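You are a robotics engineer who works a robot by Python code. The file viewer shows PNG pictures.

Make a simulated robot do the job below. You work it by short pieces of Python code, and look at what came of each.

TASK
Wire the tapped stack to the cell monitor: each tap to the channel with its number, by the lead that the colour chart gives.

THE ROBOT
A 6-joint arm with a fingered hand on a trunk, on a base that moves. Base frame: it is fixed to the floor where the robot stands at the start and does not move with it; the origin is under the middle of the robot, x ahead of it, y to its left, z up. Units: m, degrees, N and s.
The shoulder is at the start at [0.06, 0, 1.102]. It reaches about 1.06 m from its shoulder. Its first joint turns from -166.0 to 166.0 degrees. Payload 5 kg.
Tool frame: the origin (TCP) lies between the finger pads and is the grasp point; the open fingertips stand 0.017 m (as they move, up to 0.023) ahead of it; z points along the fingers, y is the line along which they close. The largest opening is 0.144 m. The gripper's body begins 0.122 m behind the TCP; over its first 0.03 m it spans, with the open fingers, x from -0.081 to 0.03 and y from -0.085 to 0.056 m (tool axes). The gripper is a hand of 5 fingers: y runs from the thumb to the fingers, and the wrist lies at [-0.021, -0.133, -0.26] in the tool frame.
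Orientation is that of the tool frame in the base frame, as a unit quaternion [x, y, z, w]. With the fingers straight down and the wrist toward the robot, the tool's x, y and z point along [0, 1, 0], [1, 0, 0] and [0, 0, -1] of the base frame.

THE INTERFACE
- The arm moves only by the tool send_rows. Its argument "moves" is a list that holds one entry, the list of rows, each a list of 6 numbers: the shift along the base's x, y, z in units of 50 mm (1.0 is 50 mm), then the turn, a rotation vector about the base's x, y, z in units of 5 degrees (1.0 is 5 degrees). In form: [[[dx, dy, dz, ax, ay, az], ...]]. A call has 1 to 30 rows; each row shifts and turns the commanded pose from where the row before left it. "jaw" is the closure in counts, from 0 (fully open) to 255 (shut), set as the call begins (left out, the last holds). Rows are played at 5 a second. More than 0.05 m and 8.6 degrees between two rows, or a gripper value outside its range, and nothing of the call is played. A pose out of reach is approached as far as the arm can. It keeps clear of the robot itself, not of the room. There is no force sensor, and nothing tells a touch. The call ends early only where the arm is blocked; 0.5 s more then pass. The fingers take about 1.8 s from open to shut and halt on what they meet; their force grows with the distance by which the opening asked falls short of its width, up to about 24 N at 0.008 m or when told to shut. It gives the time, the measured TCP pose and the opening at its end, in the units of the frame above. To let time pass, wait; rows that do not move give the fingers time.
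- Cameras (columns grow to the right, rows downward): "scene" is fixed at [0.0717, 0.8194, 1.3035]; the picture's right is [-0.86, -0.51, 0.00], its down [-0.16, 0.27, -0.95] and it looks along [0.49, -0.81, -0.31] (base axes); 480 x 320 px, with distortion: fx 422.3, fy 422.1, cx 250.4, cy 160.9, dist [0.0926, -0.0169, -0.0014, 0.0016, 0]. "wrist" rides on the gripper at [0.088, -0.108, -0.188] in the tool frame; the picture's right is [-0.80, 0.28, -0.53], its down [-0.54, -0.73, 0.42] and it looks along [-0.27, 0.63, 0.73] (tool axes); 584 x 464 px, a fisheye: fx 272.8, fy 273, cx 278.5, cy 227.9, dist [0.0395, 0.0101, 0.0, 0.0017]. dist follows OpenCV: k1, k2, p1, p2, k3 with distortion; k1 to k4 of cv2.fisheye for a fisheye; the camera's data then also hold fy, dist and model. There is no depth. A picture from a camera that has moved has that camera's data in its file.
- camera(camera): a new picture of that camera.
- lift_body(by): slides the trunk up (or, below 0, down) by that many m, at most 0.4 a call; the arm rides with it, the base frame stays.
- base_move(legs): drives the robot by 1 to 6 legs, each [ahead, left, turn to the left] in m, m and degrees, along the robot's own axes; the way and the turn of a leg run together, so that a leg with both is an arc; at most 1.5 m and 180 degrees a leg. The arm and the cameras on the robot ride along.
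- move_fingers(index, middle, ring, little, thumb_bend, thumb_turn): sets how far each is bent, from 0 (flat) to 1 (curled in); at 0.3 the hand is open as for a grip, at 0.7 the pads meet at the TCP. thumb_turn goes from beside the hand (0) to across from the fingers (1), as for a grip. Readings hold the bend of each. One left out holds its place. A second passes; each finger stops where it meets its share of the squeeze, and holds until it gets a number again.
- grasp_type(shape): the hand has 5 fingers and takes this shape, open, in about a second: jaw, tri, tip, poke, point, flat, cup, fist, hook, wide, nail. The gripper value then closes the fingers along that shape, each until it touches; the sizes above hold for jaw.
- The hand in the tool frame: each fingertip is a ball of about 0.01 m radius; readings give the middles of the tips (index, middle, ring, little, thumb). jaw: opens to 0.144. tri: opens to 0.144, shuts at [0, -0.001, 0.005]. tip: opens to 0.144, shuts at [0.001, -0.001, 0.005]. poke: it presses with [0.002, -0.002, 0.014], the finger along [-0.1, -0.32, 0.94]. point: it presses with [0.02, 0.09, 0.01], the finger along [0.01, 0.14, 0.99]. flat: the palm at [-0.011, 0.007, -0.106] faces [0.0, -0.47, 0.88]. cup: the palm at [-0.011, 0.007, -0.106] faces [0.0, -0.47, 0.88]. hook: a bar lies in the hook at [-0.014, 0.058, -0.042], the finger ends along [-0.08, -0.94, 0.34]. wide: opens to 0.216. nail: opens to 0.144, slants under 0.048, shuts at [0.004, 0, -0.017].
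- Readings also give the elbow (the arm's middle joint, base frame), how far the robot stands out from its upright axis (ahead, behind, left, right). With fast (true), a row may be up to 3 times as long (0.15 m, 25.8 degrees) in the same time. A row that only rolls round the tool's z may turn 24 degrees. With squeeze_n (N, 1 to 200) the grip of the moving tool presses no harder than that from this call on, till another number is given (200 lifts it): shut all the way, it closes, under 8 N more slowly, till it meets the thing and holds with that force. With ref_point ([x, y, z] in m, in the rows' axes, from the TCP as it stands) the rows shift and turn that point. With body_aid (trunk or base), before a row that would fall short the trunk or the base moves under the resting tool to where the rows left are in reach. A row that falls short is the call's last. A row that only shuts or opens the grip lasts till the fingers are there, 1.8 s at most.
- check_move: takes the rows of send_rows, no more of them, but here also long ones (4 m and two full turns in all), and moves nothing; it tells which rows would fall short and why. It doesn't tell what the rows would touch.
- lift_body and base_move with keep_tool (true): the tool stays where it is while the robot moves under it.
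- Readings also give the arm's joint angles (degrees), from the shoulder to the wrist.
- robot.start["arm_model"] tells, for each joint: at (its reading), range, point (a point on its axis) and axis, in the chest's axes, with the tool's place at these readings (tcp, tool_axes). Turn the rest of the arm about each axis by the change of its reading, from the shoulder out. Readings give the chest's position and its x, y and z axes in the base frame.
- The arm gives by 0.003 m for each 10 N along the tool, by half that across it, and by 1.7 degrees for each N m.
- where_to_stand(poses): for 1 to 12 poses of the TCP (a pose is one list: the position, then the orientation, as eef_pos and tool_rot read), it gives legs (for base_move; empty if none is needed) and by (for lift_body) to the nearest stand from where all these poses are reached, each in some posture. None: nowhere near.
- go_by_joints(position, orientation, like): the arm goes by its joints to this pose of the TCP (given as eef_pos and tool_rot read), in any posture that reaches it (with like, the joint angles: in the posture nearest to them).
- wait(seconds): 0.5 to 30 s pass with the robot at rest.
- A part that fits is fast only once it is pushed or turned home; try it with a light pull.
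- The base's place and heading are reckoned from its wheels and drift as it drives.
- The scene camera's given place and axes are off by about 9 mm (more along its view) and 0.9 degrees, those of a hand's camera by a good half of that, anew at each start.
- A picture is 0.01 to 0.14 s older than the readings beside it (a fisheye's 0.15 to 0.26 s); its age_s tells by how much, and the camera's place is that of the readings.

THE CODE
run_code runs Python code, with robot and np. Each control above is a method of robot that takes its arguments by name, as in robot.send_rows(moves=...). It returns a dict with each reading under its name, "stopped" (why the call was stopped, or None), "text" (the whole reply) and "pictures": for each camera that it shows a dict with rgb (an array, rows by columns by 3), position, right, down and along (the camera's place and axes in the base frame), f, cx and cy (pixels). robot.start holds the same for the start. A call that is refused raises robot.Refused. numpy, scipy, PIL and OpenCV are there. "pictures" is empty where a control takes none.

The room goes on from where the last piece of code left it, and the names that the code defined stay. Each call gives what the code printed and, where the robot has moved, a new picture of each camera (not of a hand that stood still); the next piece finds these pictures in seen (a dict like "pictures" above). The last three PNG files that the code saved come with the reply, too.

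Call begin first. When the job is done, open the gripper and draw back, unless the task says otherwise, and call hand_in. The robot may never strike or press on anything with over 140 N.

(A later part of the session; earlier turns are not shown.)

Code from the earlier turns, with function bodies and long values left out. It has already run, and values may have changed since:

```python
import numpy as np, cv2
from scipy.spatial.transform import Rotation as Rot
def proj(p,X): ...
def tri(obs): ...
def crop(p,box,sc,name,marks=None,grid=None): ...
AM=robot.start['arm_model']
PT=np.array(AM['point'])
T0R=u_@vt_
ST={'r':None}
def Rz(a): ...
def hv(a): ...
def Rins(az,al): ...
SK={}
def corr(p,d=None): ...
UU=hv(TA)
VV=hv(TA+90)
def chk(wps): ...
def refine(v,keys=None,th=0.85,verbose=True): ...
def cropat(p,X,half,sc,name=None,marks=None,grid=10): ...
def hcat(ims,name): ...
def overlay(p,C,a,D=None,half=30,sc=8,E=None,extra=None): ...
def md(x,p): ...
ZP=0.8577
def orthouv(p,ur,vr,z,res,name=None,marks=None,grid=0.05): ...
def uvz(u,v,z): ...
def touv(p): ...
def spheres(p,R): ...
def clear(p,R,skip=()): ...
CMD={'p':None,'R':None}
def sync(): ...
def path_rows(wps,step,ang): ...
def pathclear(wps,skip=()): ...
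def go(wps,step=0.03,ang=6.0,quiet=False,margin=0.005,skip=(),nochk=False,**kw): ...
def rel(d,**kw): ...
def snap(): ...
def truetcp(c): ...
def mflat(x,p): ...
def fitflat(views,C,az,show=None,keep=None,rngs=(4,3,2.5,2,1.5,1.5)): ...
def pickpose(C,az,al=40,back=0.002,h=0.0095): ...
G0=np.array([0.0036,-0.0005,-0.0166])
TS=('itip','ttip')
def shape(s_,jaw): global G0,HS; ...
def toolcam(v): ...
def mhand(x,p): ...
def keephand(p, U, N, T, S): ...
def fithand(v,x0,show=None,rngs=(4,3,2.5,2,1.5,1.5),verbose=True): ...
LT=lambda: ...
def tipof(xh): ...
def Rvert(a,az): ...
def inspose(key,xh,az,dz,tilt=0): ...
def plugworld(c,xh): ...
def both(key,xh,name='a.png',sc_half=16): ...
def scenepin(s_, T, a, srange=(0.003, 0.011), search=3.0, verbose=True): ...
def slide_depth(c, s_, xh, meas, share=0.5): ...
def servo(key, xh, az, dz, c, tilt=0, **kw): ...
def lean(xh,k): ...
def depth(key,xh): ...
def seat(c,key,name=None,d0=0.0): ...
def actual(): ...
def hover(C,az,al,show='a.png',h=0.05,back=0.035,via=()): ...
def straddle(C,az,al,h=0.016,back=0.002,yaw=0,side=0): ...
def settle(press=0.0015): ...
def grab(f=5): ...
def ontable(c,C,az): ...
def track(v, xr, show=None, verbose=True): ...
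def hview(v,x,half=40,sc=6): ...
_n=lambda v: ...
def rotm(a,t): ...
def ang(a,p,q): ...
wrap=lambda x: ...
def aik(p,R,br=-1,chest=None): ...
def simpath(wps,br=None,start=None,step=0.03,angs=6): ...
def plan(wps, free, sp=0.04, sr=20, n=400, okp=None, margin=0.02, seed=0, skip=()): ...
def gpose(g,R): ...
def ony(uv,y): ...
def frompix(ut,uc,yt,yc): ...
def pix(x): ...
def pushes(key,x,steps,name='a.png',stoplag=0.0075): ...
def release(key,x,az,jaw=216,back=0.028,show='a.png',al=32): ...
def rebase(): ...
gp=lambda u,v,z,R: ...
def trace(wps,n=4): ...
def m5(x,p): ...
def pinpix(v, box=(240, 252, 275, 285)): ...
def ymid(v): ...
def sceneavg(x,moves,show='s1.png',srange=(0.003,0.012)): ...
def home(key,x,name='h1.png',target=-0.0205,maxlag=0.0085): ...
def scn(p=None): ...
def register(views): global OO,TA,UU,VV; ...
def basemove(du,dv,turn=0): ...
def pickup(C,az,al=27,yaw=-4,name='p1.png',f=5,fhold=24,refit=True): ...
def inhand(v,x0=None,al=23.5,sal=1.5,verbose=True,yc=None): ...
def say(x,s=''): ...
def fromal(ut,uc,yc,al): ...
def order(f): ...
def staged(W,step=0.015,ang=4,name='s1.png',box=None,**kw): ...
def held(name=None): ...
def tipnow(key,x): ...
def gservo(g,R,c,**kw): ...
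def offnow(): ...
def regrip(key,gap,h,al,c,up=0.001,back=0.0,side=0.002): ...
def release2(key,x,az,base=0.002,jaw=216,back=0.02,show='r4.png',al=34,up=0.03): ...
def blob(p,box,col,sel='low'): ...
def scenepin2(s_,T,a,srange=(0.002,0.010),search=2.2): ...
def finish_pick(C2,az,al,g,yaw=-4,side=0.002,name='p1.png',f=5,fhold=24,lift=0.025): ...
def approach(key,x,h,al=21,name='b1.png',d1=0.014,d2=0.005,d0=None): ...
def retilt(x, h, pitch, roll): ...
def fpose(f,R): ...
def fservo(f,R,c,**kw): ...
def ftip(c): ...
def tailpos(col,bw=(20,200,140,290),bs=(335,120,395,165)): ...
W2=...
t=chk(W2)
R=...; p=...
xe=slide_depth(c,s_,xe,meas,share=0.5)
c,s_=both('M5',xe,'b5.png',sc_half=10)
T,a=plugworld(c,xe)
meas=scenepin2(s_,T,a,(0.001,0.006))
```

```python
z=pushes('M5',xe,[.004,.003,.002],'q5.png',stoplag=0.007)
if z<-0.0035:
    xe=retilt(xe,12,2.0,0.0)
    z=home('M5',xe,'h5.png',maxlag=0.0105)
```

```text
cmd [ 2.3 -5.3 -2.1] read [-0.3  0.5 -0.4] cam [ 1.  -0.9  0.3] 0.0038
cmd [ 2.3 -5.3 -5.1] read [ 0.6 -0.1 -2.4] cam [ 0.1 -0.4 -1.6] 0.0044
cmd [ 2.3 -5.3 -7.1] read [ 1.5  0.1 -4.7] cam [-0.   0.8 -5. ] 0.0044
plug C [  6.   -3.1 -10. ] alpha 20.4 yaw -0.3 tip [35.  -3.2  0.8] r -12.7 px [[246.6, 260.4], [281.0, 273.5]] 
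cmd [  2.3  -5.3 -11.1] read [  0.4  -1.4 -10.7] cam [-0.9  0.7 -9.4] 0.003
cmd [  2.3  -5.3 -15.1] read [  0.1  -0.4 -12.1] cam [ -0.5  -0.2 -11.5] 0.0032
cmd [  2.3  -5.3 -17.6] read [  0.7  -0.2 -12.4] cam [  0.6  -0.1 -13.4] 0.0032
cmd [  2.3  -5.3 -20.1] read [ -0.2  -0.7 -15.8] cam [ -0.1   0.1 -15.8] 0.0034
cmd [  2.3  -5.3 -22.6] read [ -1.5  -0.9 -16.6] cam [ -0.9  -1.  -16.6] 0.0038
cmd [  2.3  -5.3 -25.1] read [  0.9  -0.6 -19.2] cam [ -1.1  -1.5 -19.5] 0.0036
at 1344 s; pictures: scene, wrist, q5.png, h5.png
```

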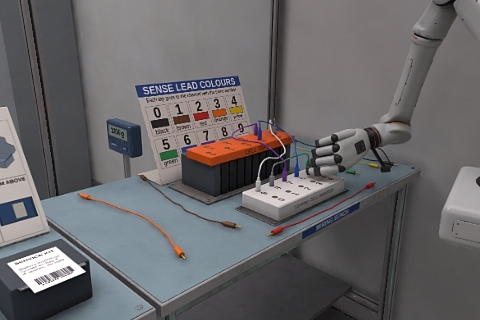

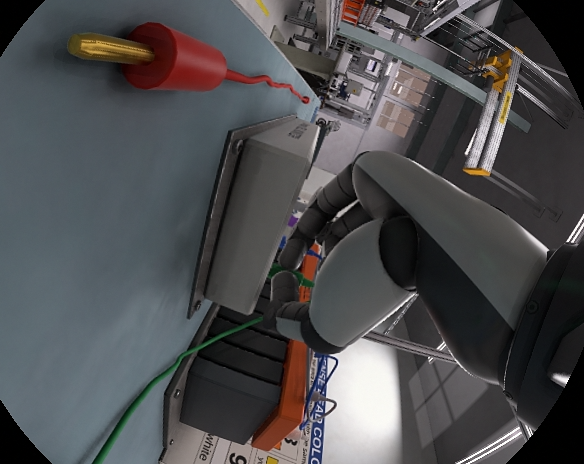

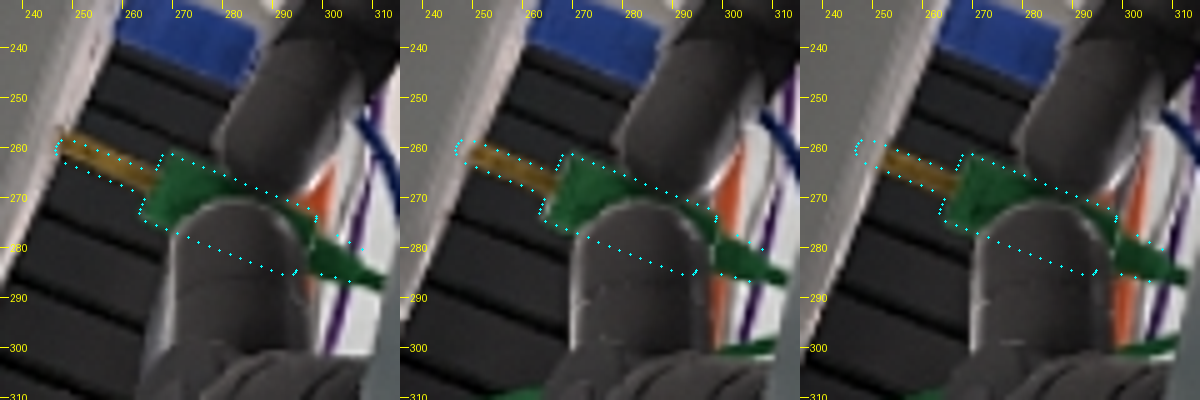

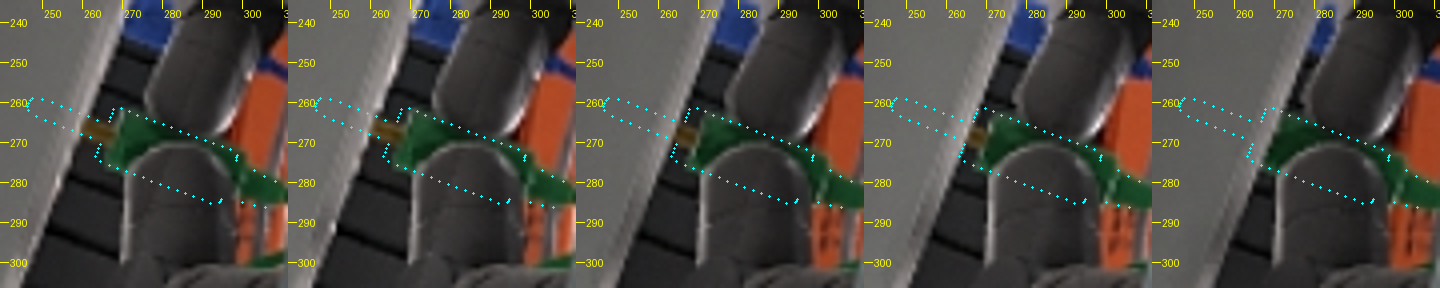

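```python
z=pushes('M5',xe,[.002,.0015],'q6.png',stoplag=0.009)
c=release2('M5',xe,12,base=0.002,show='r7.png')
```

```text
cmd [  2.3  -5.3 -27.1] read [  0.1  -0.8 -22.7] cam [  0.2  -1.5 -21. ] 0.0035
cmd [  2.3  -5.3 -28.6] read [ -0.   -0.9 -22.8] cam [  0.2  -1.5 -21.1] 0.0035
cmd [  2.3  -5.3 -28.6] read [ -0.   -0.9 -22.8] cam [  0.2  -1.5 -21.1] 0.0035
t 1352.7 uvz [ 0.5705 -0.1794  0.9495] err [-0.4  5.3  2.3] deg 0.7 q [ 40.3  29.  123.1 -84.2 -81.  -15.2] w 0.0218 clr (0.0286, 'monitor', 'idip')
refine 2 rms 0.02 [ 0.5  0.6 -0.1] [-0.03  0.15 -0.02]
M5 gap mm -0.2 res 0.31
at 1353 s; pictures: scene, wrist, q6.png, r7.png
```

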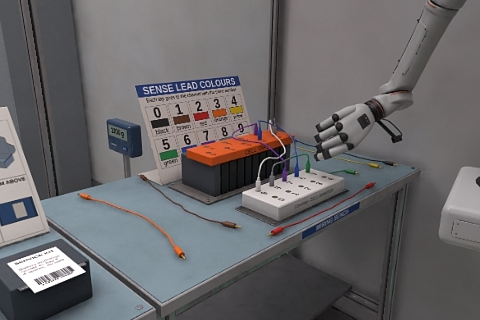

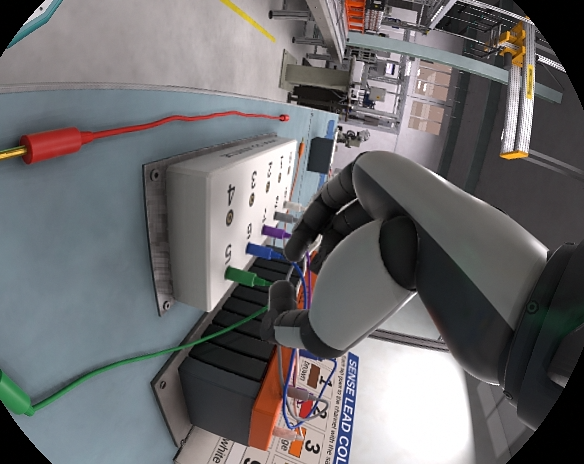

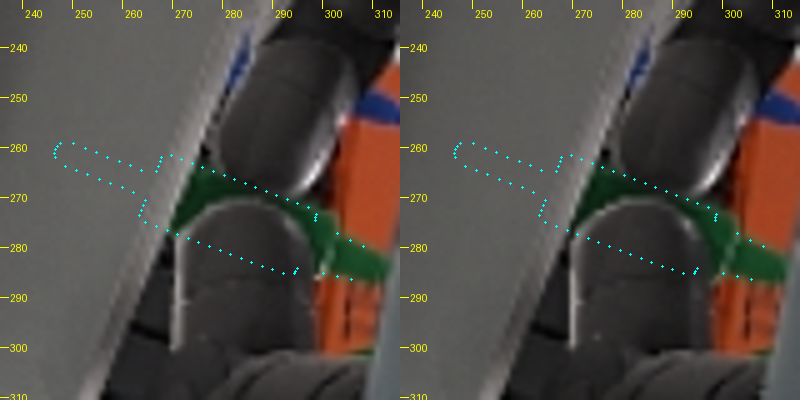

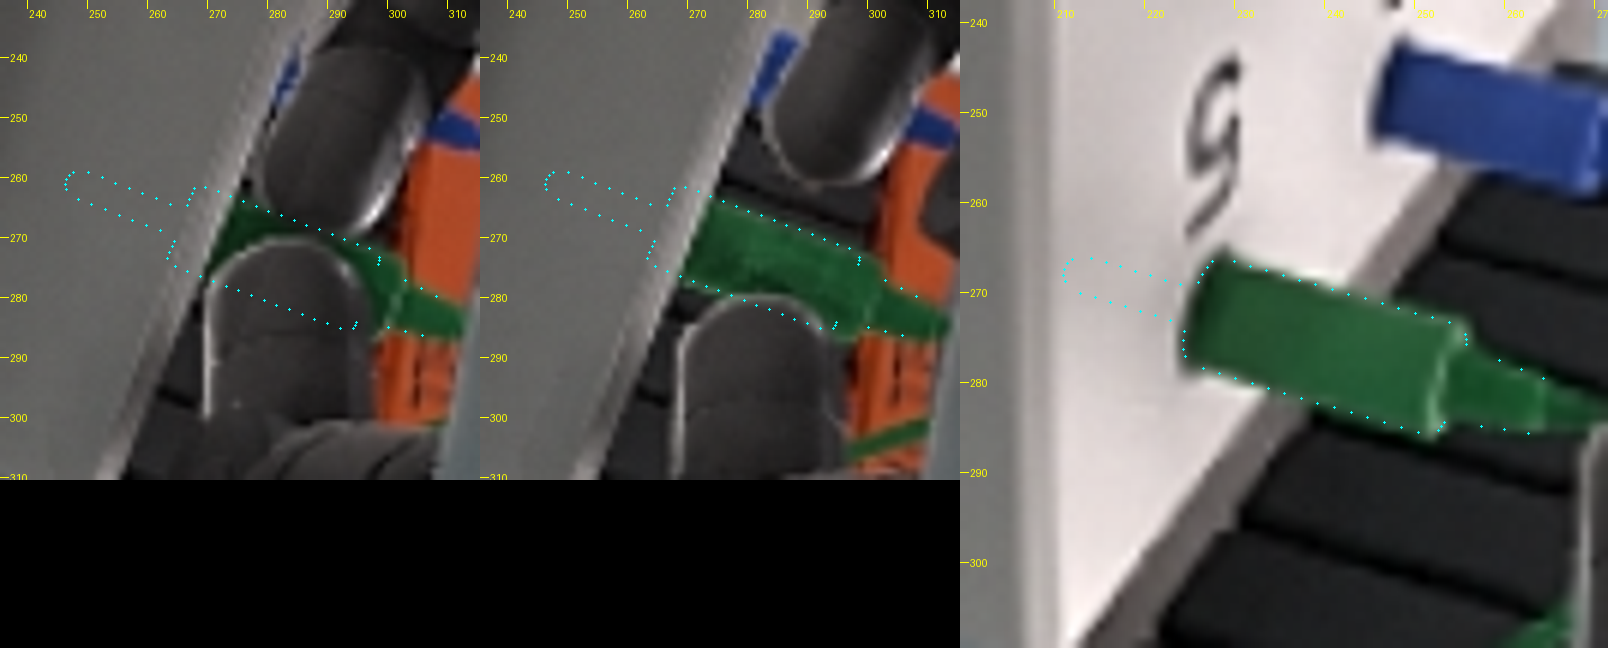

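```python
g=CMD['p']+CMD['R']@G0
go([gpose(g-hv(0)*0.04+[0,0,0.02],Rins(12,38))],step=0.015,skip=TS,margin=0)
go([gpose(uvz(0.55,-0.17,1.09),Rins(0,65))],step=0.025)
v1=snap(); c1=refine(v1)
go([gpose(uvz(0.55,-0.28,1.05),Rins(0,90))],step=0.025)
v2=snap(); c2=refine(v2); s_=scn()
hcat([orthouv(c_,(0.42,0.82),(-0.5,0.0),ZP,0.0006,None,grid=0.05) for c_ in (c1,c2)],'o1.png')
```

```text
t 1354.2 uvz [ 0.5312 -0.1899  0.967 ] err [-0.6  4.1  0.9] deg 0.5 q [ 42.8  22.1 128.2 -89.3 -81.  -10.3] w 0.0218 clr (0.0563, 'monitor', 'idip')
t 1355.7 uvz [ 0.5564 -0.1624  1.0795] err [-2.4  5.4  3. ] deg 0.6 q [  28.8    8.5  113.9 -109.7  -79.2   51.2] w 0.0218 clr (0.0863, 'monitor', 'itip')
refine 5 rms 0.02 [ 0.1 -0.3  0.1] [0.03 0.05 0.08]
t 1357.9 uvz [ 0.5511 -0.2753  1.0342] err [-1.4  3.8  0.8] deg 0.7 q [  34.2   29.3   89.4 -118.4 -103.1   78.6] w 0.0218 clr (0.1336, 'cover', 'lpip')
refine 4 rms 0.03 [-0.   0.1  0.2] [-0.19  0.    0.09]
at 1358 s; pictures: scene, wrist, o1.png
```

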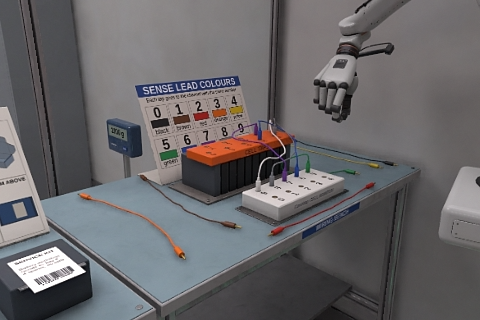

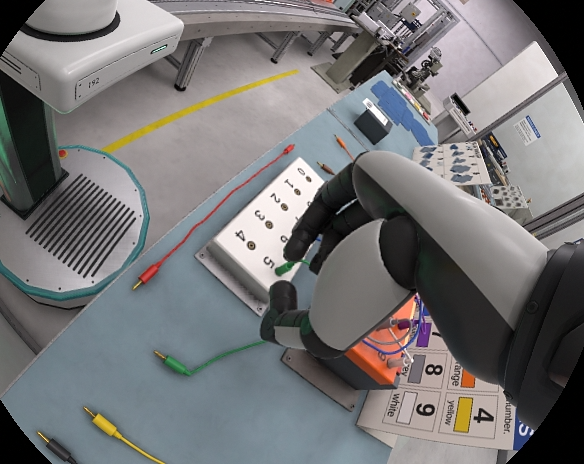

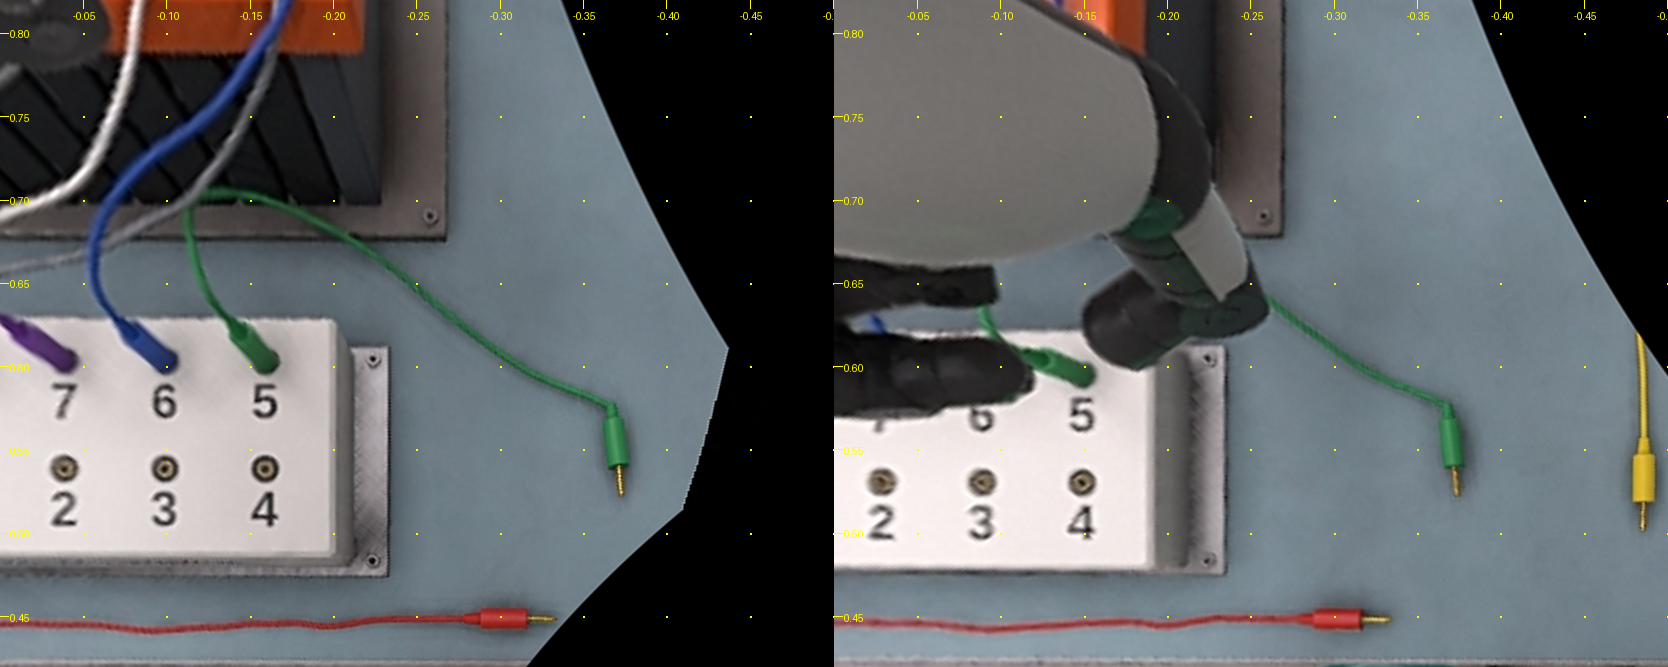

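```python
Ct,azt=fitflat([c2],uvz(0.555,-0.371,ZP),173)
Ct,azt,c=hover(Ct,azt-4,27,show=None,h=0.045,back=0.02)
xq=pickup(Ct,azt,27,name='p6.png')
WT=[gpose(uvz(0.55,-0.34,0.98),Rins(-10,100)),gpose(uvz(0.525,-0.24,1.14),Rins(-5,72)),gpose(uvz(0.525,-0.15,1.225),Rins(0,58)),gpose(uvz(0.58,-0.045,1.215),Rins(0,42)),gpose(uvz(0.715,-0.035,1.18),Rins(-20,24)),gpose(uvz(0.82,-0.11,1.125),Rins(-52,22)),gpose(uvz(0.825,-0.16,1.125),Rins(-85,22)),gpose(uvz(0.785,-0.09,1.08),Rins(-92,22))]
print(chk(WT),pathclear(WT,TS))
```

```text
flat fit uv [ 0.5541 -0.3701  0.8577] az 173.7 med res 0.12
t 1360.8 uvz [ 0.5691 -0.3641  0.8971] err [-1.4  5.1  4.8] deg 0.5 q [  37.8   66.4   51.2 -112.9 -127.5  113.3] w 0.0218 clr (0.0463, 'table', 'itip')
refine 4 rms 0.05 [ 0.9 -0.7  0.3] [-0.15  0.05  0.04]
flat fit uv [ 0.5536 -0.3704  0.8577] az 173.1 med res 0.20
straddle: G-plug along,side,height mm [-1.9  1.3 16.1]
flat fit uv [ 0.5522 -0.3704  0.8577] az 173.9 med res 0.38
G height 16.1 -> 8.6
closed 0.0073 [0.0043, 0.0108, -0.0162] [0.0047, -0.0171, -0.0177]
t 1371.1 uvz [ 0.5508 -0.3681  0.8684] err [-1.8  5.4  3. ] deg 0.6 q [  38.9   65.7   56.8 -117.7 -120.3  107.1] w 0.0032 clr (0.0126, 'table', 'rpip')
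plug C [ 4.4 -2.9 -9.7] alpha 23.3 yaw -0.5 tip [32.8 -3.2  2.5] r -10.2 px [[247.9, 262.3], [282.3, 274.4]] res 0.21 w 0.0032
every row is in reach (0.0429, 'table', 'idip')
at 1372 s; pictures: scene, wrist, p6.png
```

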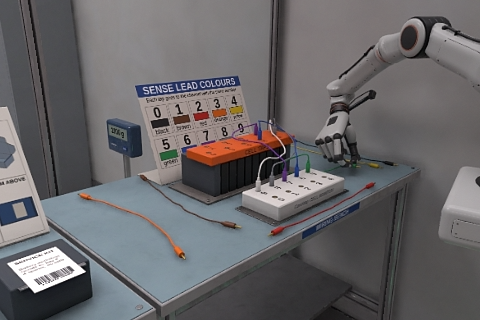

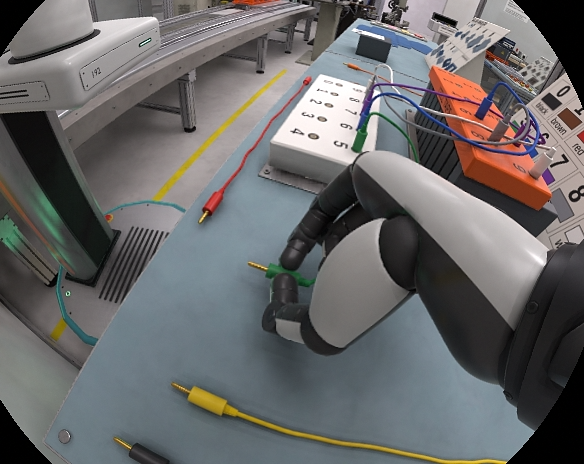

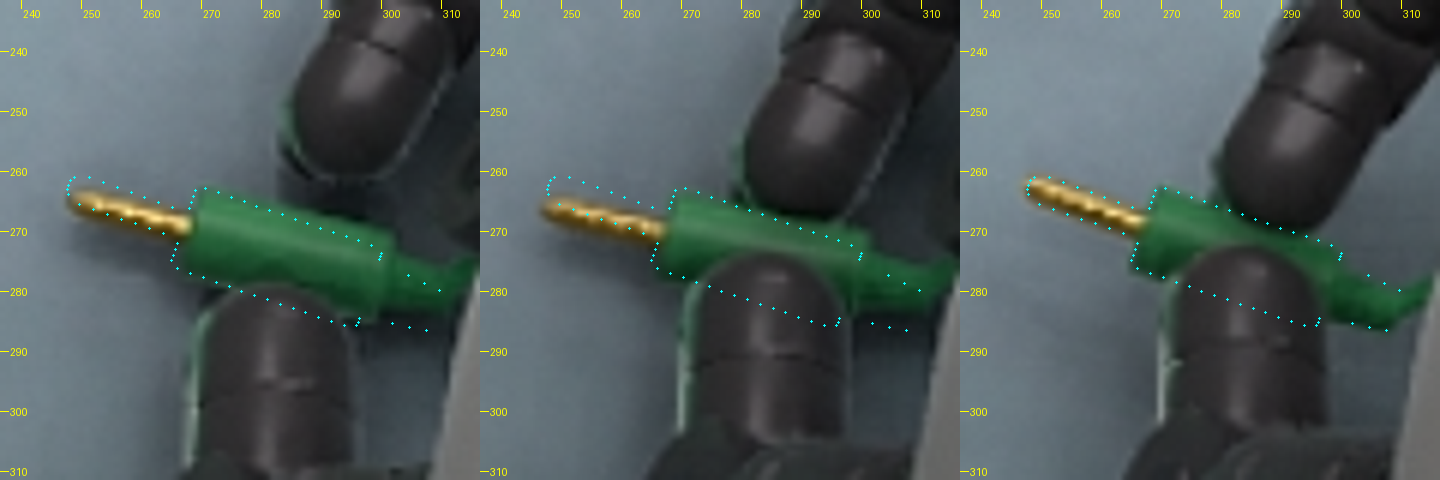

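```python
def staged2(W,step=0.015,ang=4,box=(180,0,420,220),**kw):
    ims=[]
    for w in W:
        go([w],step=step,ang=ang,skip=TS,quiet=True,**kw); held(); print('w',ST['r']['gripper_width'],end=' ')
        ims.append(crop(scn(),box,2,None))
    return ims
ims=staged2(WT[:5])
v=snap(); xq=inhand(v,xq,al=20.5)
hcat(ims[1:],'s9.png')
```

```text
w 0.0035 w 0.0035 w 0.0035 w 0.0038 w 0.0035 plug C [  6.5  -3.  -14.2] alpha 0.2 yaw -18.0 tip [ 35.9 -12.6 -14.1] r -26.8 px [[249.8, 263.2], [283.2, 271.7]] res 0.12 w 0.0035
at 1386 s; pictures: scene, wrist, s9.png
```

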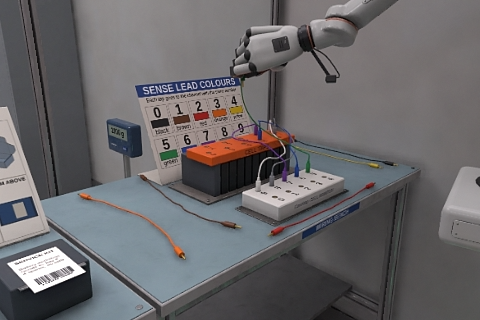

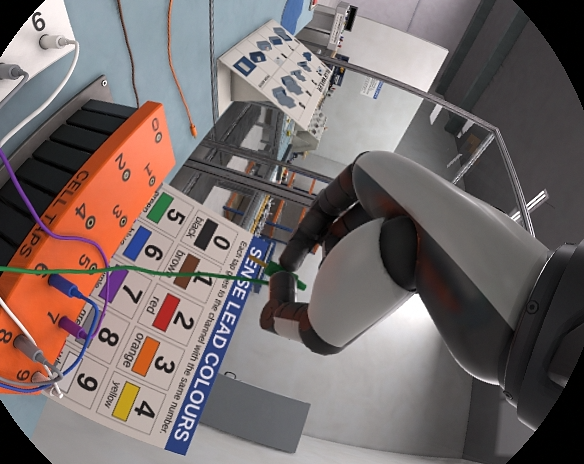

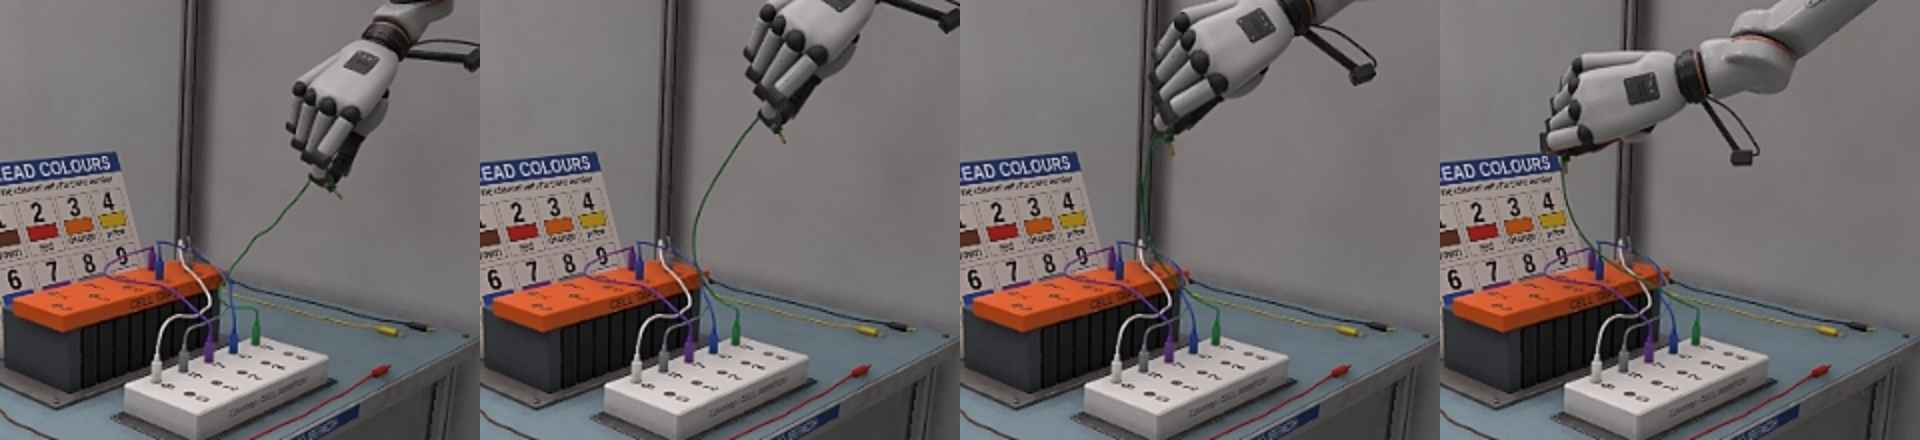

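```python
x0=np.r_[0.0044,-0.0029,-0.0097,np.radians(21),np.radians(-0.5)]
im0=hview(v,x0,sc=7)
ims=staged2(WT[5:6],step=0.012)
v=snap(); xq=inhand(v,x0,al=20.5); c=refine(v); s_=scn(); T,a=plugworld(c,xq); meas=scenepin2(s_,T,a)
hcat([im0,hview(v,xq,sc=7),cropat(s_,T,14,20,None,marks=proj(s_,np.array([T,T-a*0.017])),grid=5)],'i5.png')
```

```text
w 0.0035 plug C [ 6.3 -3.3 -9.7] alpha 20.4 yaw 7.0 tip [35.1  0.5  1. ] r -12.5 px [[248.0, 256.9], [280.5, 273.7]] res 0.27 w 0.0035
refine 5 rms 0.03 [-0.1 -1.6 -1.9] [-0.03  0.07  0.08]
scene pin offset px 0.60 (contrast 40.7)
at 1390 s; pictures: scene, wrist, i5.png
```

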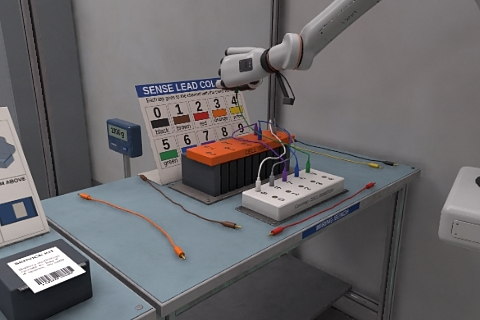

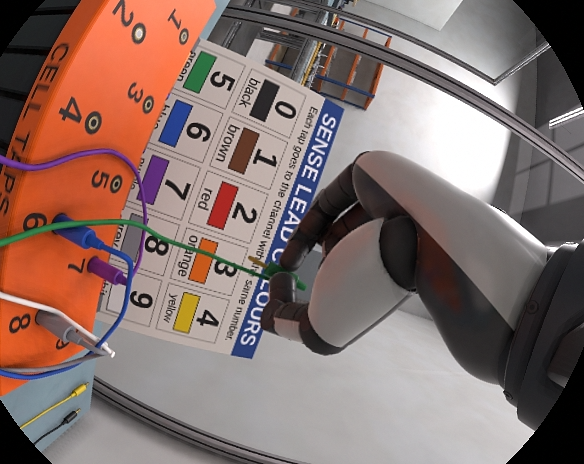

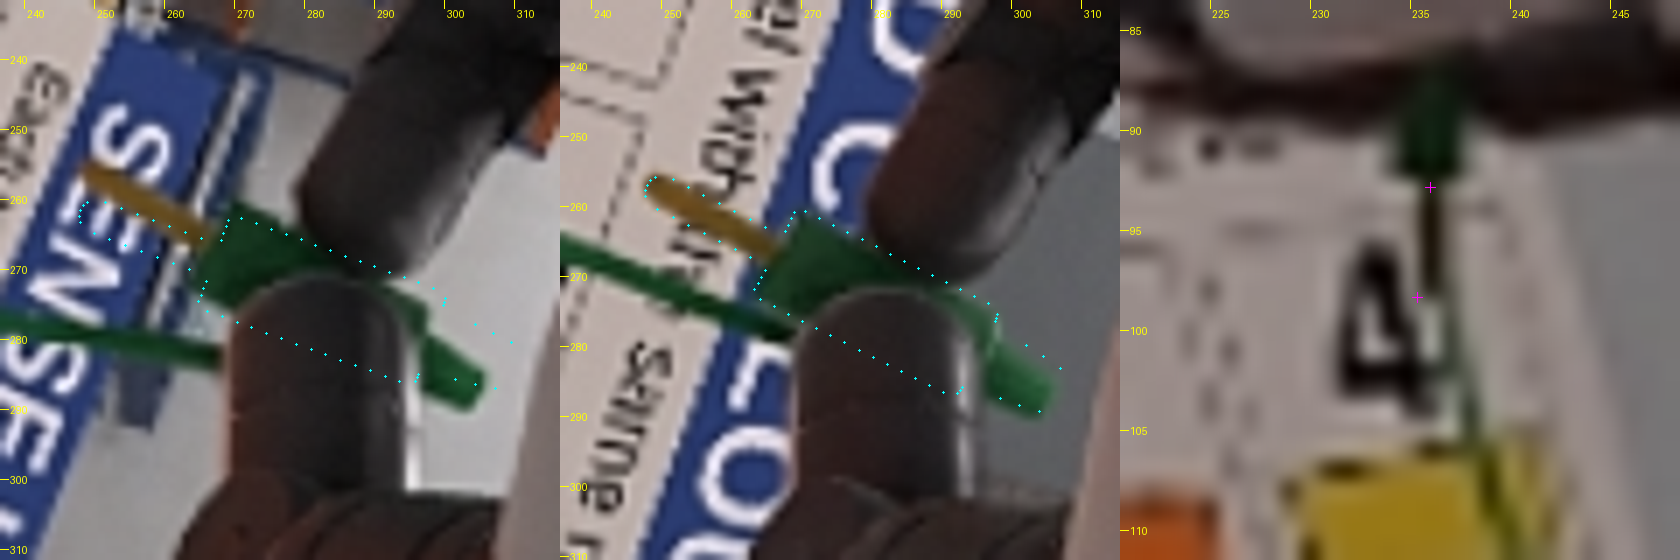

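```python
ims=staged2(WT[6:],step=0.012)
v=snap(); xq=inhand(v,xq,al=19.5); c=refine(v)
p,R=inspose('T5',xq,-92,-0.02); print(np.round(aik(p,R)),clear(p,R,TS)[:4])
hcat([hview(v,xq,sc=7),crop(c,(130,120,350,400),2.5,None)],'i6.png')
```

```text
w 0.0029 w 0.0012 plug C [ 4.  -2.4 -7. ] alpha 19.5 yaw 3.3 tip [33.2 -0.6  3.4] r -9.6 px [[248.2, 260.0], [281.1, 275.0]] res 0.34 w 0.0011
refine 5 rms 0.03 [-1.2 -0.  -1.6] [-0.17  0.05  0.07]
Traceback (most recent call last):
  File "code199", line 3, in <module>
    p,R=inspose('T5',xq,-92,-0.02); print(np.round(aik(p,R)),clear(p,R,TS)[:4])
                                                   ~~~^^^^^
ValueError: setting an array element with a sequence. The requested array has an inhomogeneous shape after 3 dimensions. The detected shape was (8, 2, 3) + inhomogeneous part.
at 1395 s; pictures: scene, wrist
```

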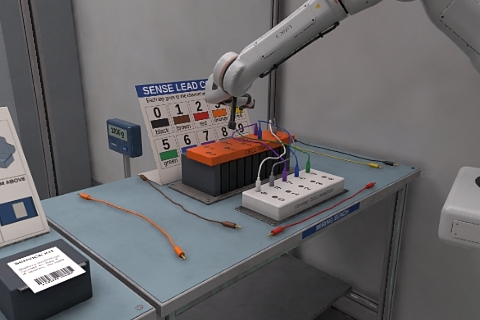

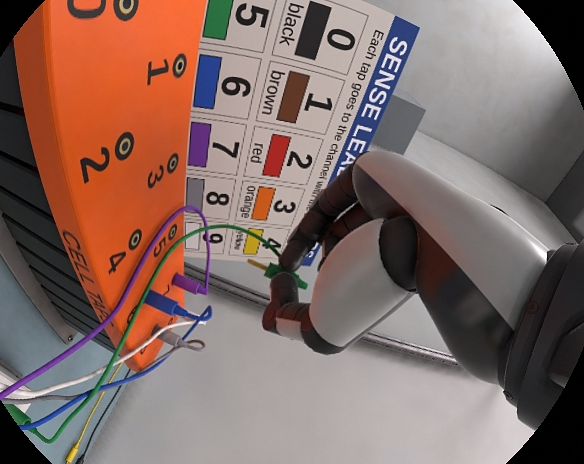

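```python
t=open('/workdir/runs/start0/lib18.py').read()
print([l for l in t.split('\n') if 'WT=' in l])
WG=WT
```

```text
["WT=T0R.T@(PT[5]-np.array(AM['tcp']))"]
at 1395 s; pictures: none, as the robot has not moved
```

```python
WT=T0R.T@(PT[5]-np.array(AM['tcp']))
p,R=inspose('T5',xq,-92,-0.02); print(np.round(aik(p,R)),clear(p,R,TS)[:4])
servo('T5',xq,-92,0.025,c,step=0.01,skip=TS,margin=0)
v=snap(); xq=inhand(v,xq,al=19.5); c=refine(v)
hcat([hview(v,xq,sc=7),crop(c,(170,160,330,360),4,None,marks=proj(c,np.array([SK['T5']])))],'i6.png')
```

```text
[ -16.   51.   83.  109.  -74. -109.] [(0.009, 'cover', 'tip_j'), (0.02, 'stack', 'idip'), (0.0616, 'chart1', 'ipip'), (0.063, 'monitor', 'cam')]
t 1396.1 uvz [ 0.7798 -0.0923  1.0367] err [-1.   6.1  3.5] deg 0.6 q [ -15.7   46.2   83.5  111.3  -73.7 -113.8] w 0.0011 clr (0.0479, 'cover', 'idip')
plug C [ 4.3 -2.4 -7.3] alpha 19.5 yaw 2.1 tip [33.5 -1.2  3. ] r -10.0 px [[247.8, 260.3], [281.1, 274.7]] res 0.32 w 0.0011
refine 5 rms 0.04 [ 0.1  0.  -1. ] [-0.17  0.18  0.08]
at 1397 s; pictures: scene, wrist, i6.png
```

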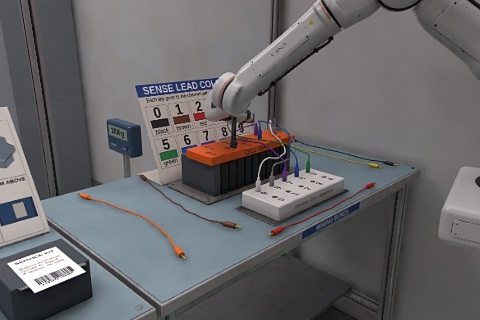

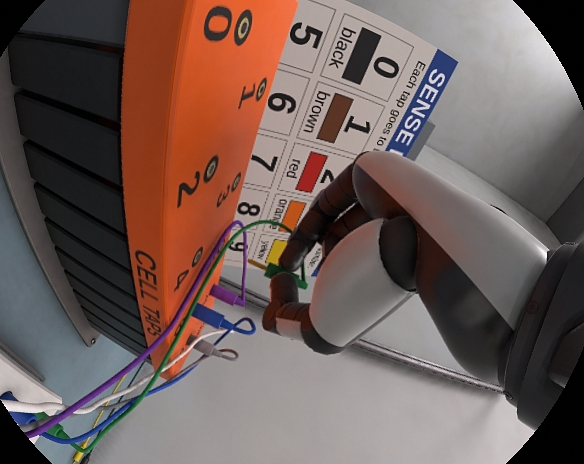

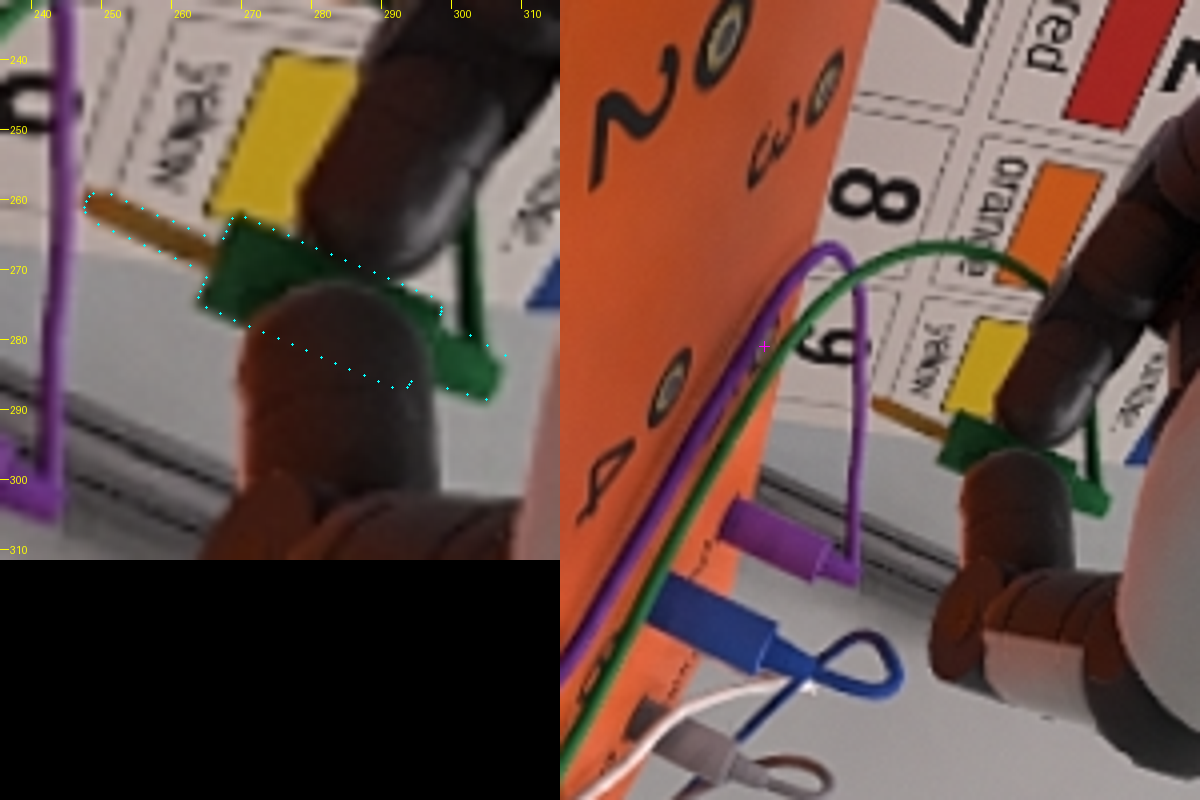

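```python
cA=c; R0=CMD['R'].copy(); P0=CMD['p'].copy(); g=P0+R0@G0
Rw=Rot.from_rotvec(hv(-92+90)*25,degrees=True).as_matrix()
go([gpose(g,Rw@R0)],ang=4,skip=TS); v=snap(); cB=refine(v); s_=scn()
u=proj(cB,SK['T5'])
hcat([cropat(cB,SK['T5'],60,6,None,marks=u[None],grid=20),cropat(s_,SK['T5'],24,15,None,marks=proj(s_,SK['T5'])[None],grid=10)],'z2.png')
```

```text
t 1398.3 uvz [ 0.7791 -0.0904  1.0296] err [-1.4  5.7  3.3] deg 0.5 q [  -9.5   36.8   86.9  122.1  -50.8 -124.6] w 0.0003 clr (0.0487, 'cover', 'idip')
refine 6 rms 0.07 [ 0.1  0.3 -0.6] [-0.21  0.14  0.06]
at 1399 s; pictures: scene, wrist, z2.png
```

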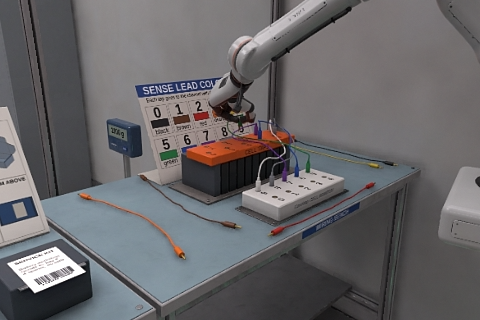

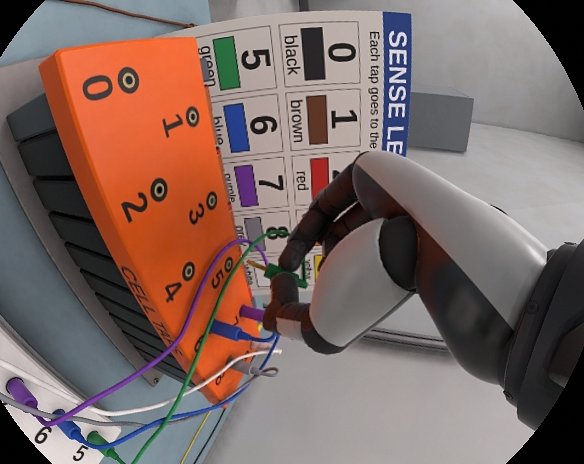

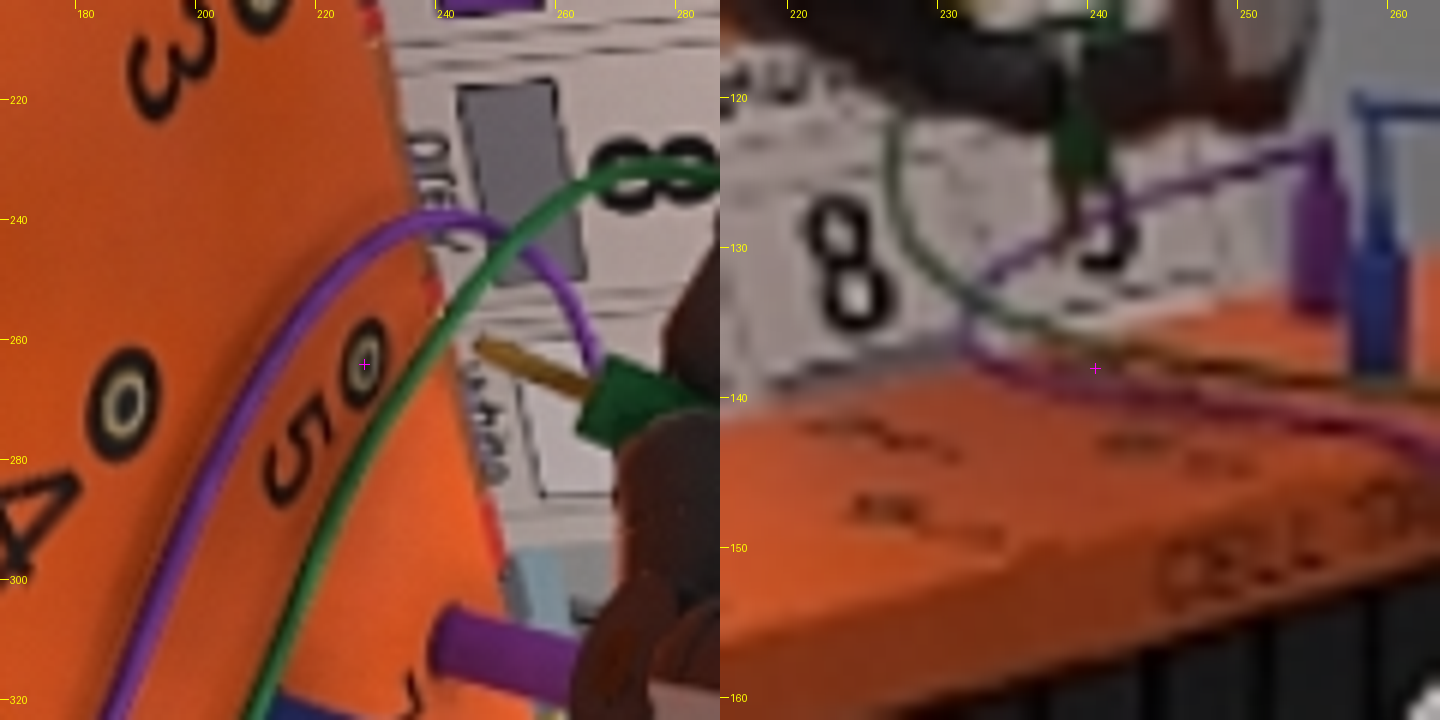

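```python
go([(P0+VV*0.04,R0)],step=0.012,ang=5,skip=TS,quiet=True)
rel([0,0,-0.017],step=0.008,skip=TS,quiet=True); cA=corr(snap())
rel(-VV*0.04,step=0.008,skip=TS); v=snap(); cB=refine(v); s_=scn(); xq=inhand(v,xq,al=19.5)
hcat([cropat(c_,SK['T5'],55,5.5,None,marks=proj(c_,SK['T5'])[None],grid=20) for c_ in(cA,cB)]+[cropat(s_,SK['T5'],24,12,None,marks=proj(s_,SK['T5'])[None],grid=10)],'z3.png')
```

```text
t 1404.2 uvz [ 0.7817 -0.0943  1.0182] err [0.4 3.8 2. ] deg 0.3 q [ -15.5   47.8   83.6  110.   -73.3 -111.9] w 0.0004 clr (0.0319, 'cover', 'idip')
refine 3 rms 0.03 [-1.  -0.1 -0.6] [-0.07  0.18  0.12]
plug C [ 4.6 -2.6 -5.3] alpha 19.4 yaw 0.5 tip [33.8 -2.3  4.9] r -8.4 px [[246.0, 261.8], [279.5, 275.4]] res 0.22 w 0.0004
at 1405 s; pictures: scene, wrist, z3.png
```

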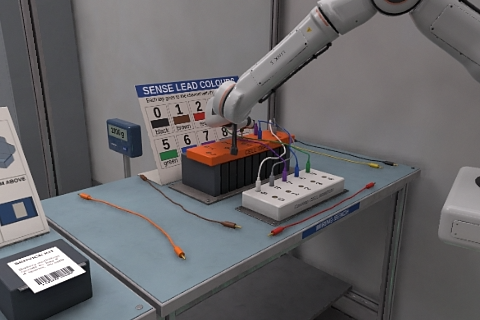

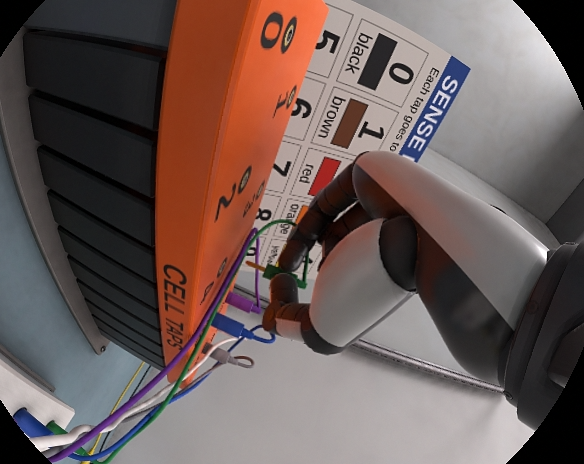

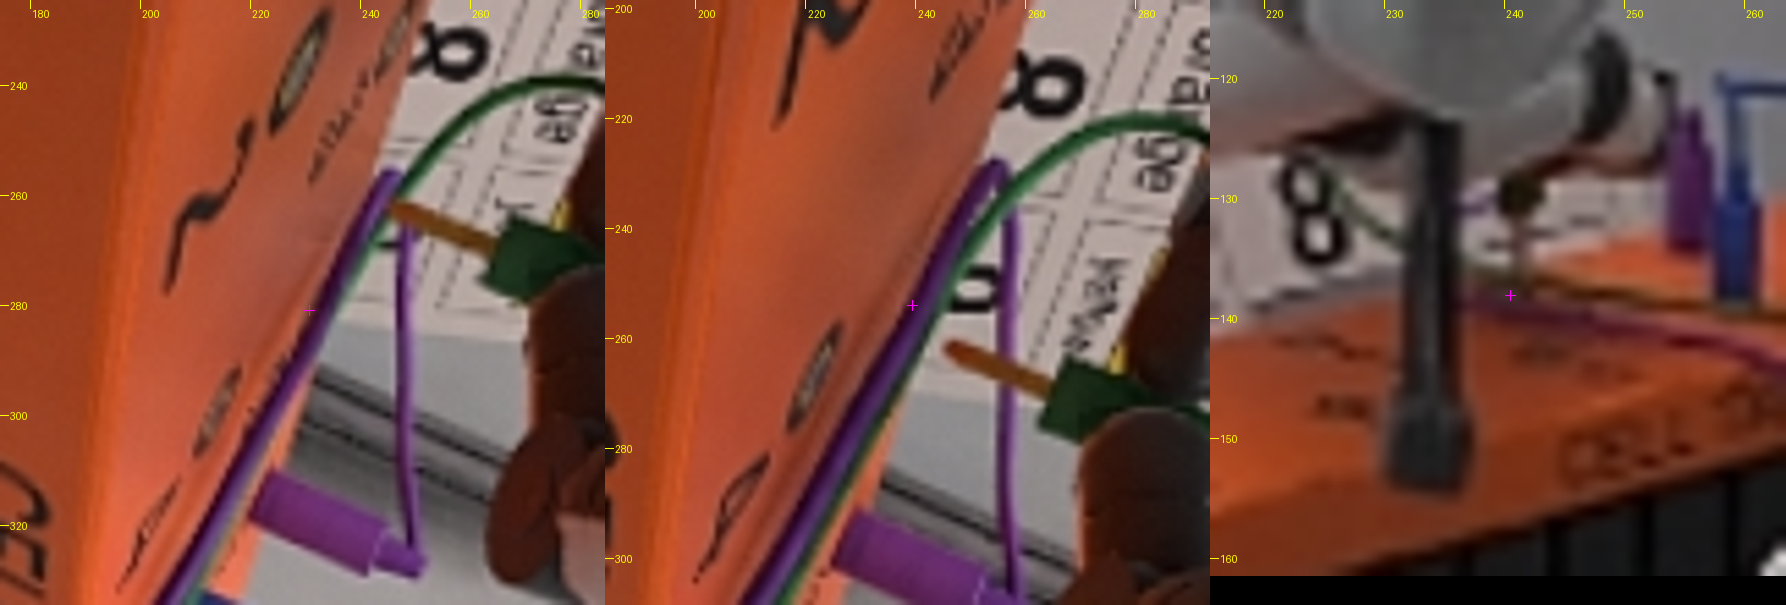

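```python
def tservo(key,x,h,d,c,**kw):
    tp,tR=truetcp(c); p,R=inspose(key,x,h,0.0)
    return go([(p+d+(CMD['p']-tp),R@tR.T@CMD['R'])],skip=TS,margin=-0.004,quiet=True,**kw)
dn=UU*np.cos(np.radians(-66))+VV*np.sin(np.radians(-66))
tservo('T5',xq,-92,-dn*0.004+[0,0,0.004],cB,step=0.004); c=refine(snap(),verbose=False)
tservo('T5',xq,-92,-dn*0.004+[0,0,0.0013],c,step=0.003); c=tipnow('T5',xq)
ims=[cropat(c,SK['T5'],40,6,None,marks=proj(c,SK['T5'])[None],grid=20)]
rel(dn*0.020,step=0.005,skip=TS,margin=0,quiet=True); c=tipnow('T5',xq); sA=scn()
ims.append(cropat(c,SK['T5'],40,6,None,marks=proj(c,SK['T5'])[None],grid=20))
rel(-dn*0.016+[0,0,0.002],step=0.006,skip=TS,margin=0,quiet=True); c=tipnow('T5',xq); sB=scn()
ims+=[cropat(s,SK['T5'],16,15,None,marks=proj(s,SK['T5'])[None],grid=10) for s in(sA,sB)]
hcat(ims,'z4.png'); print(ST['r']['gripper_width'])
```

```text
cam [-0.9  2.4  2.5] read [-1.   2.8  1.7]
cam [  7.5 -15.5   1.9] read [  6.7 -13.9   1.6]
cam [ 2.  -1.7  4.8] read [ 0.6 -1.6  4.6]
0.0004
at 1411 s; pictures: scene, wrist, z4.png
```

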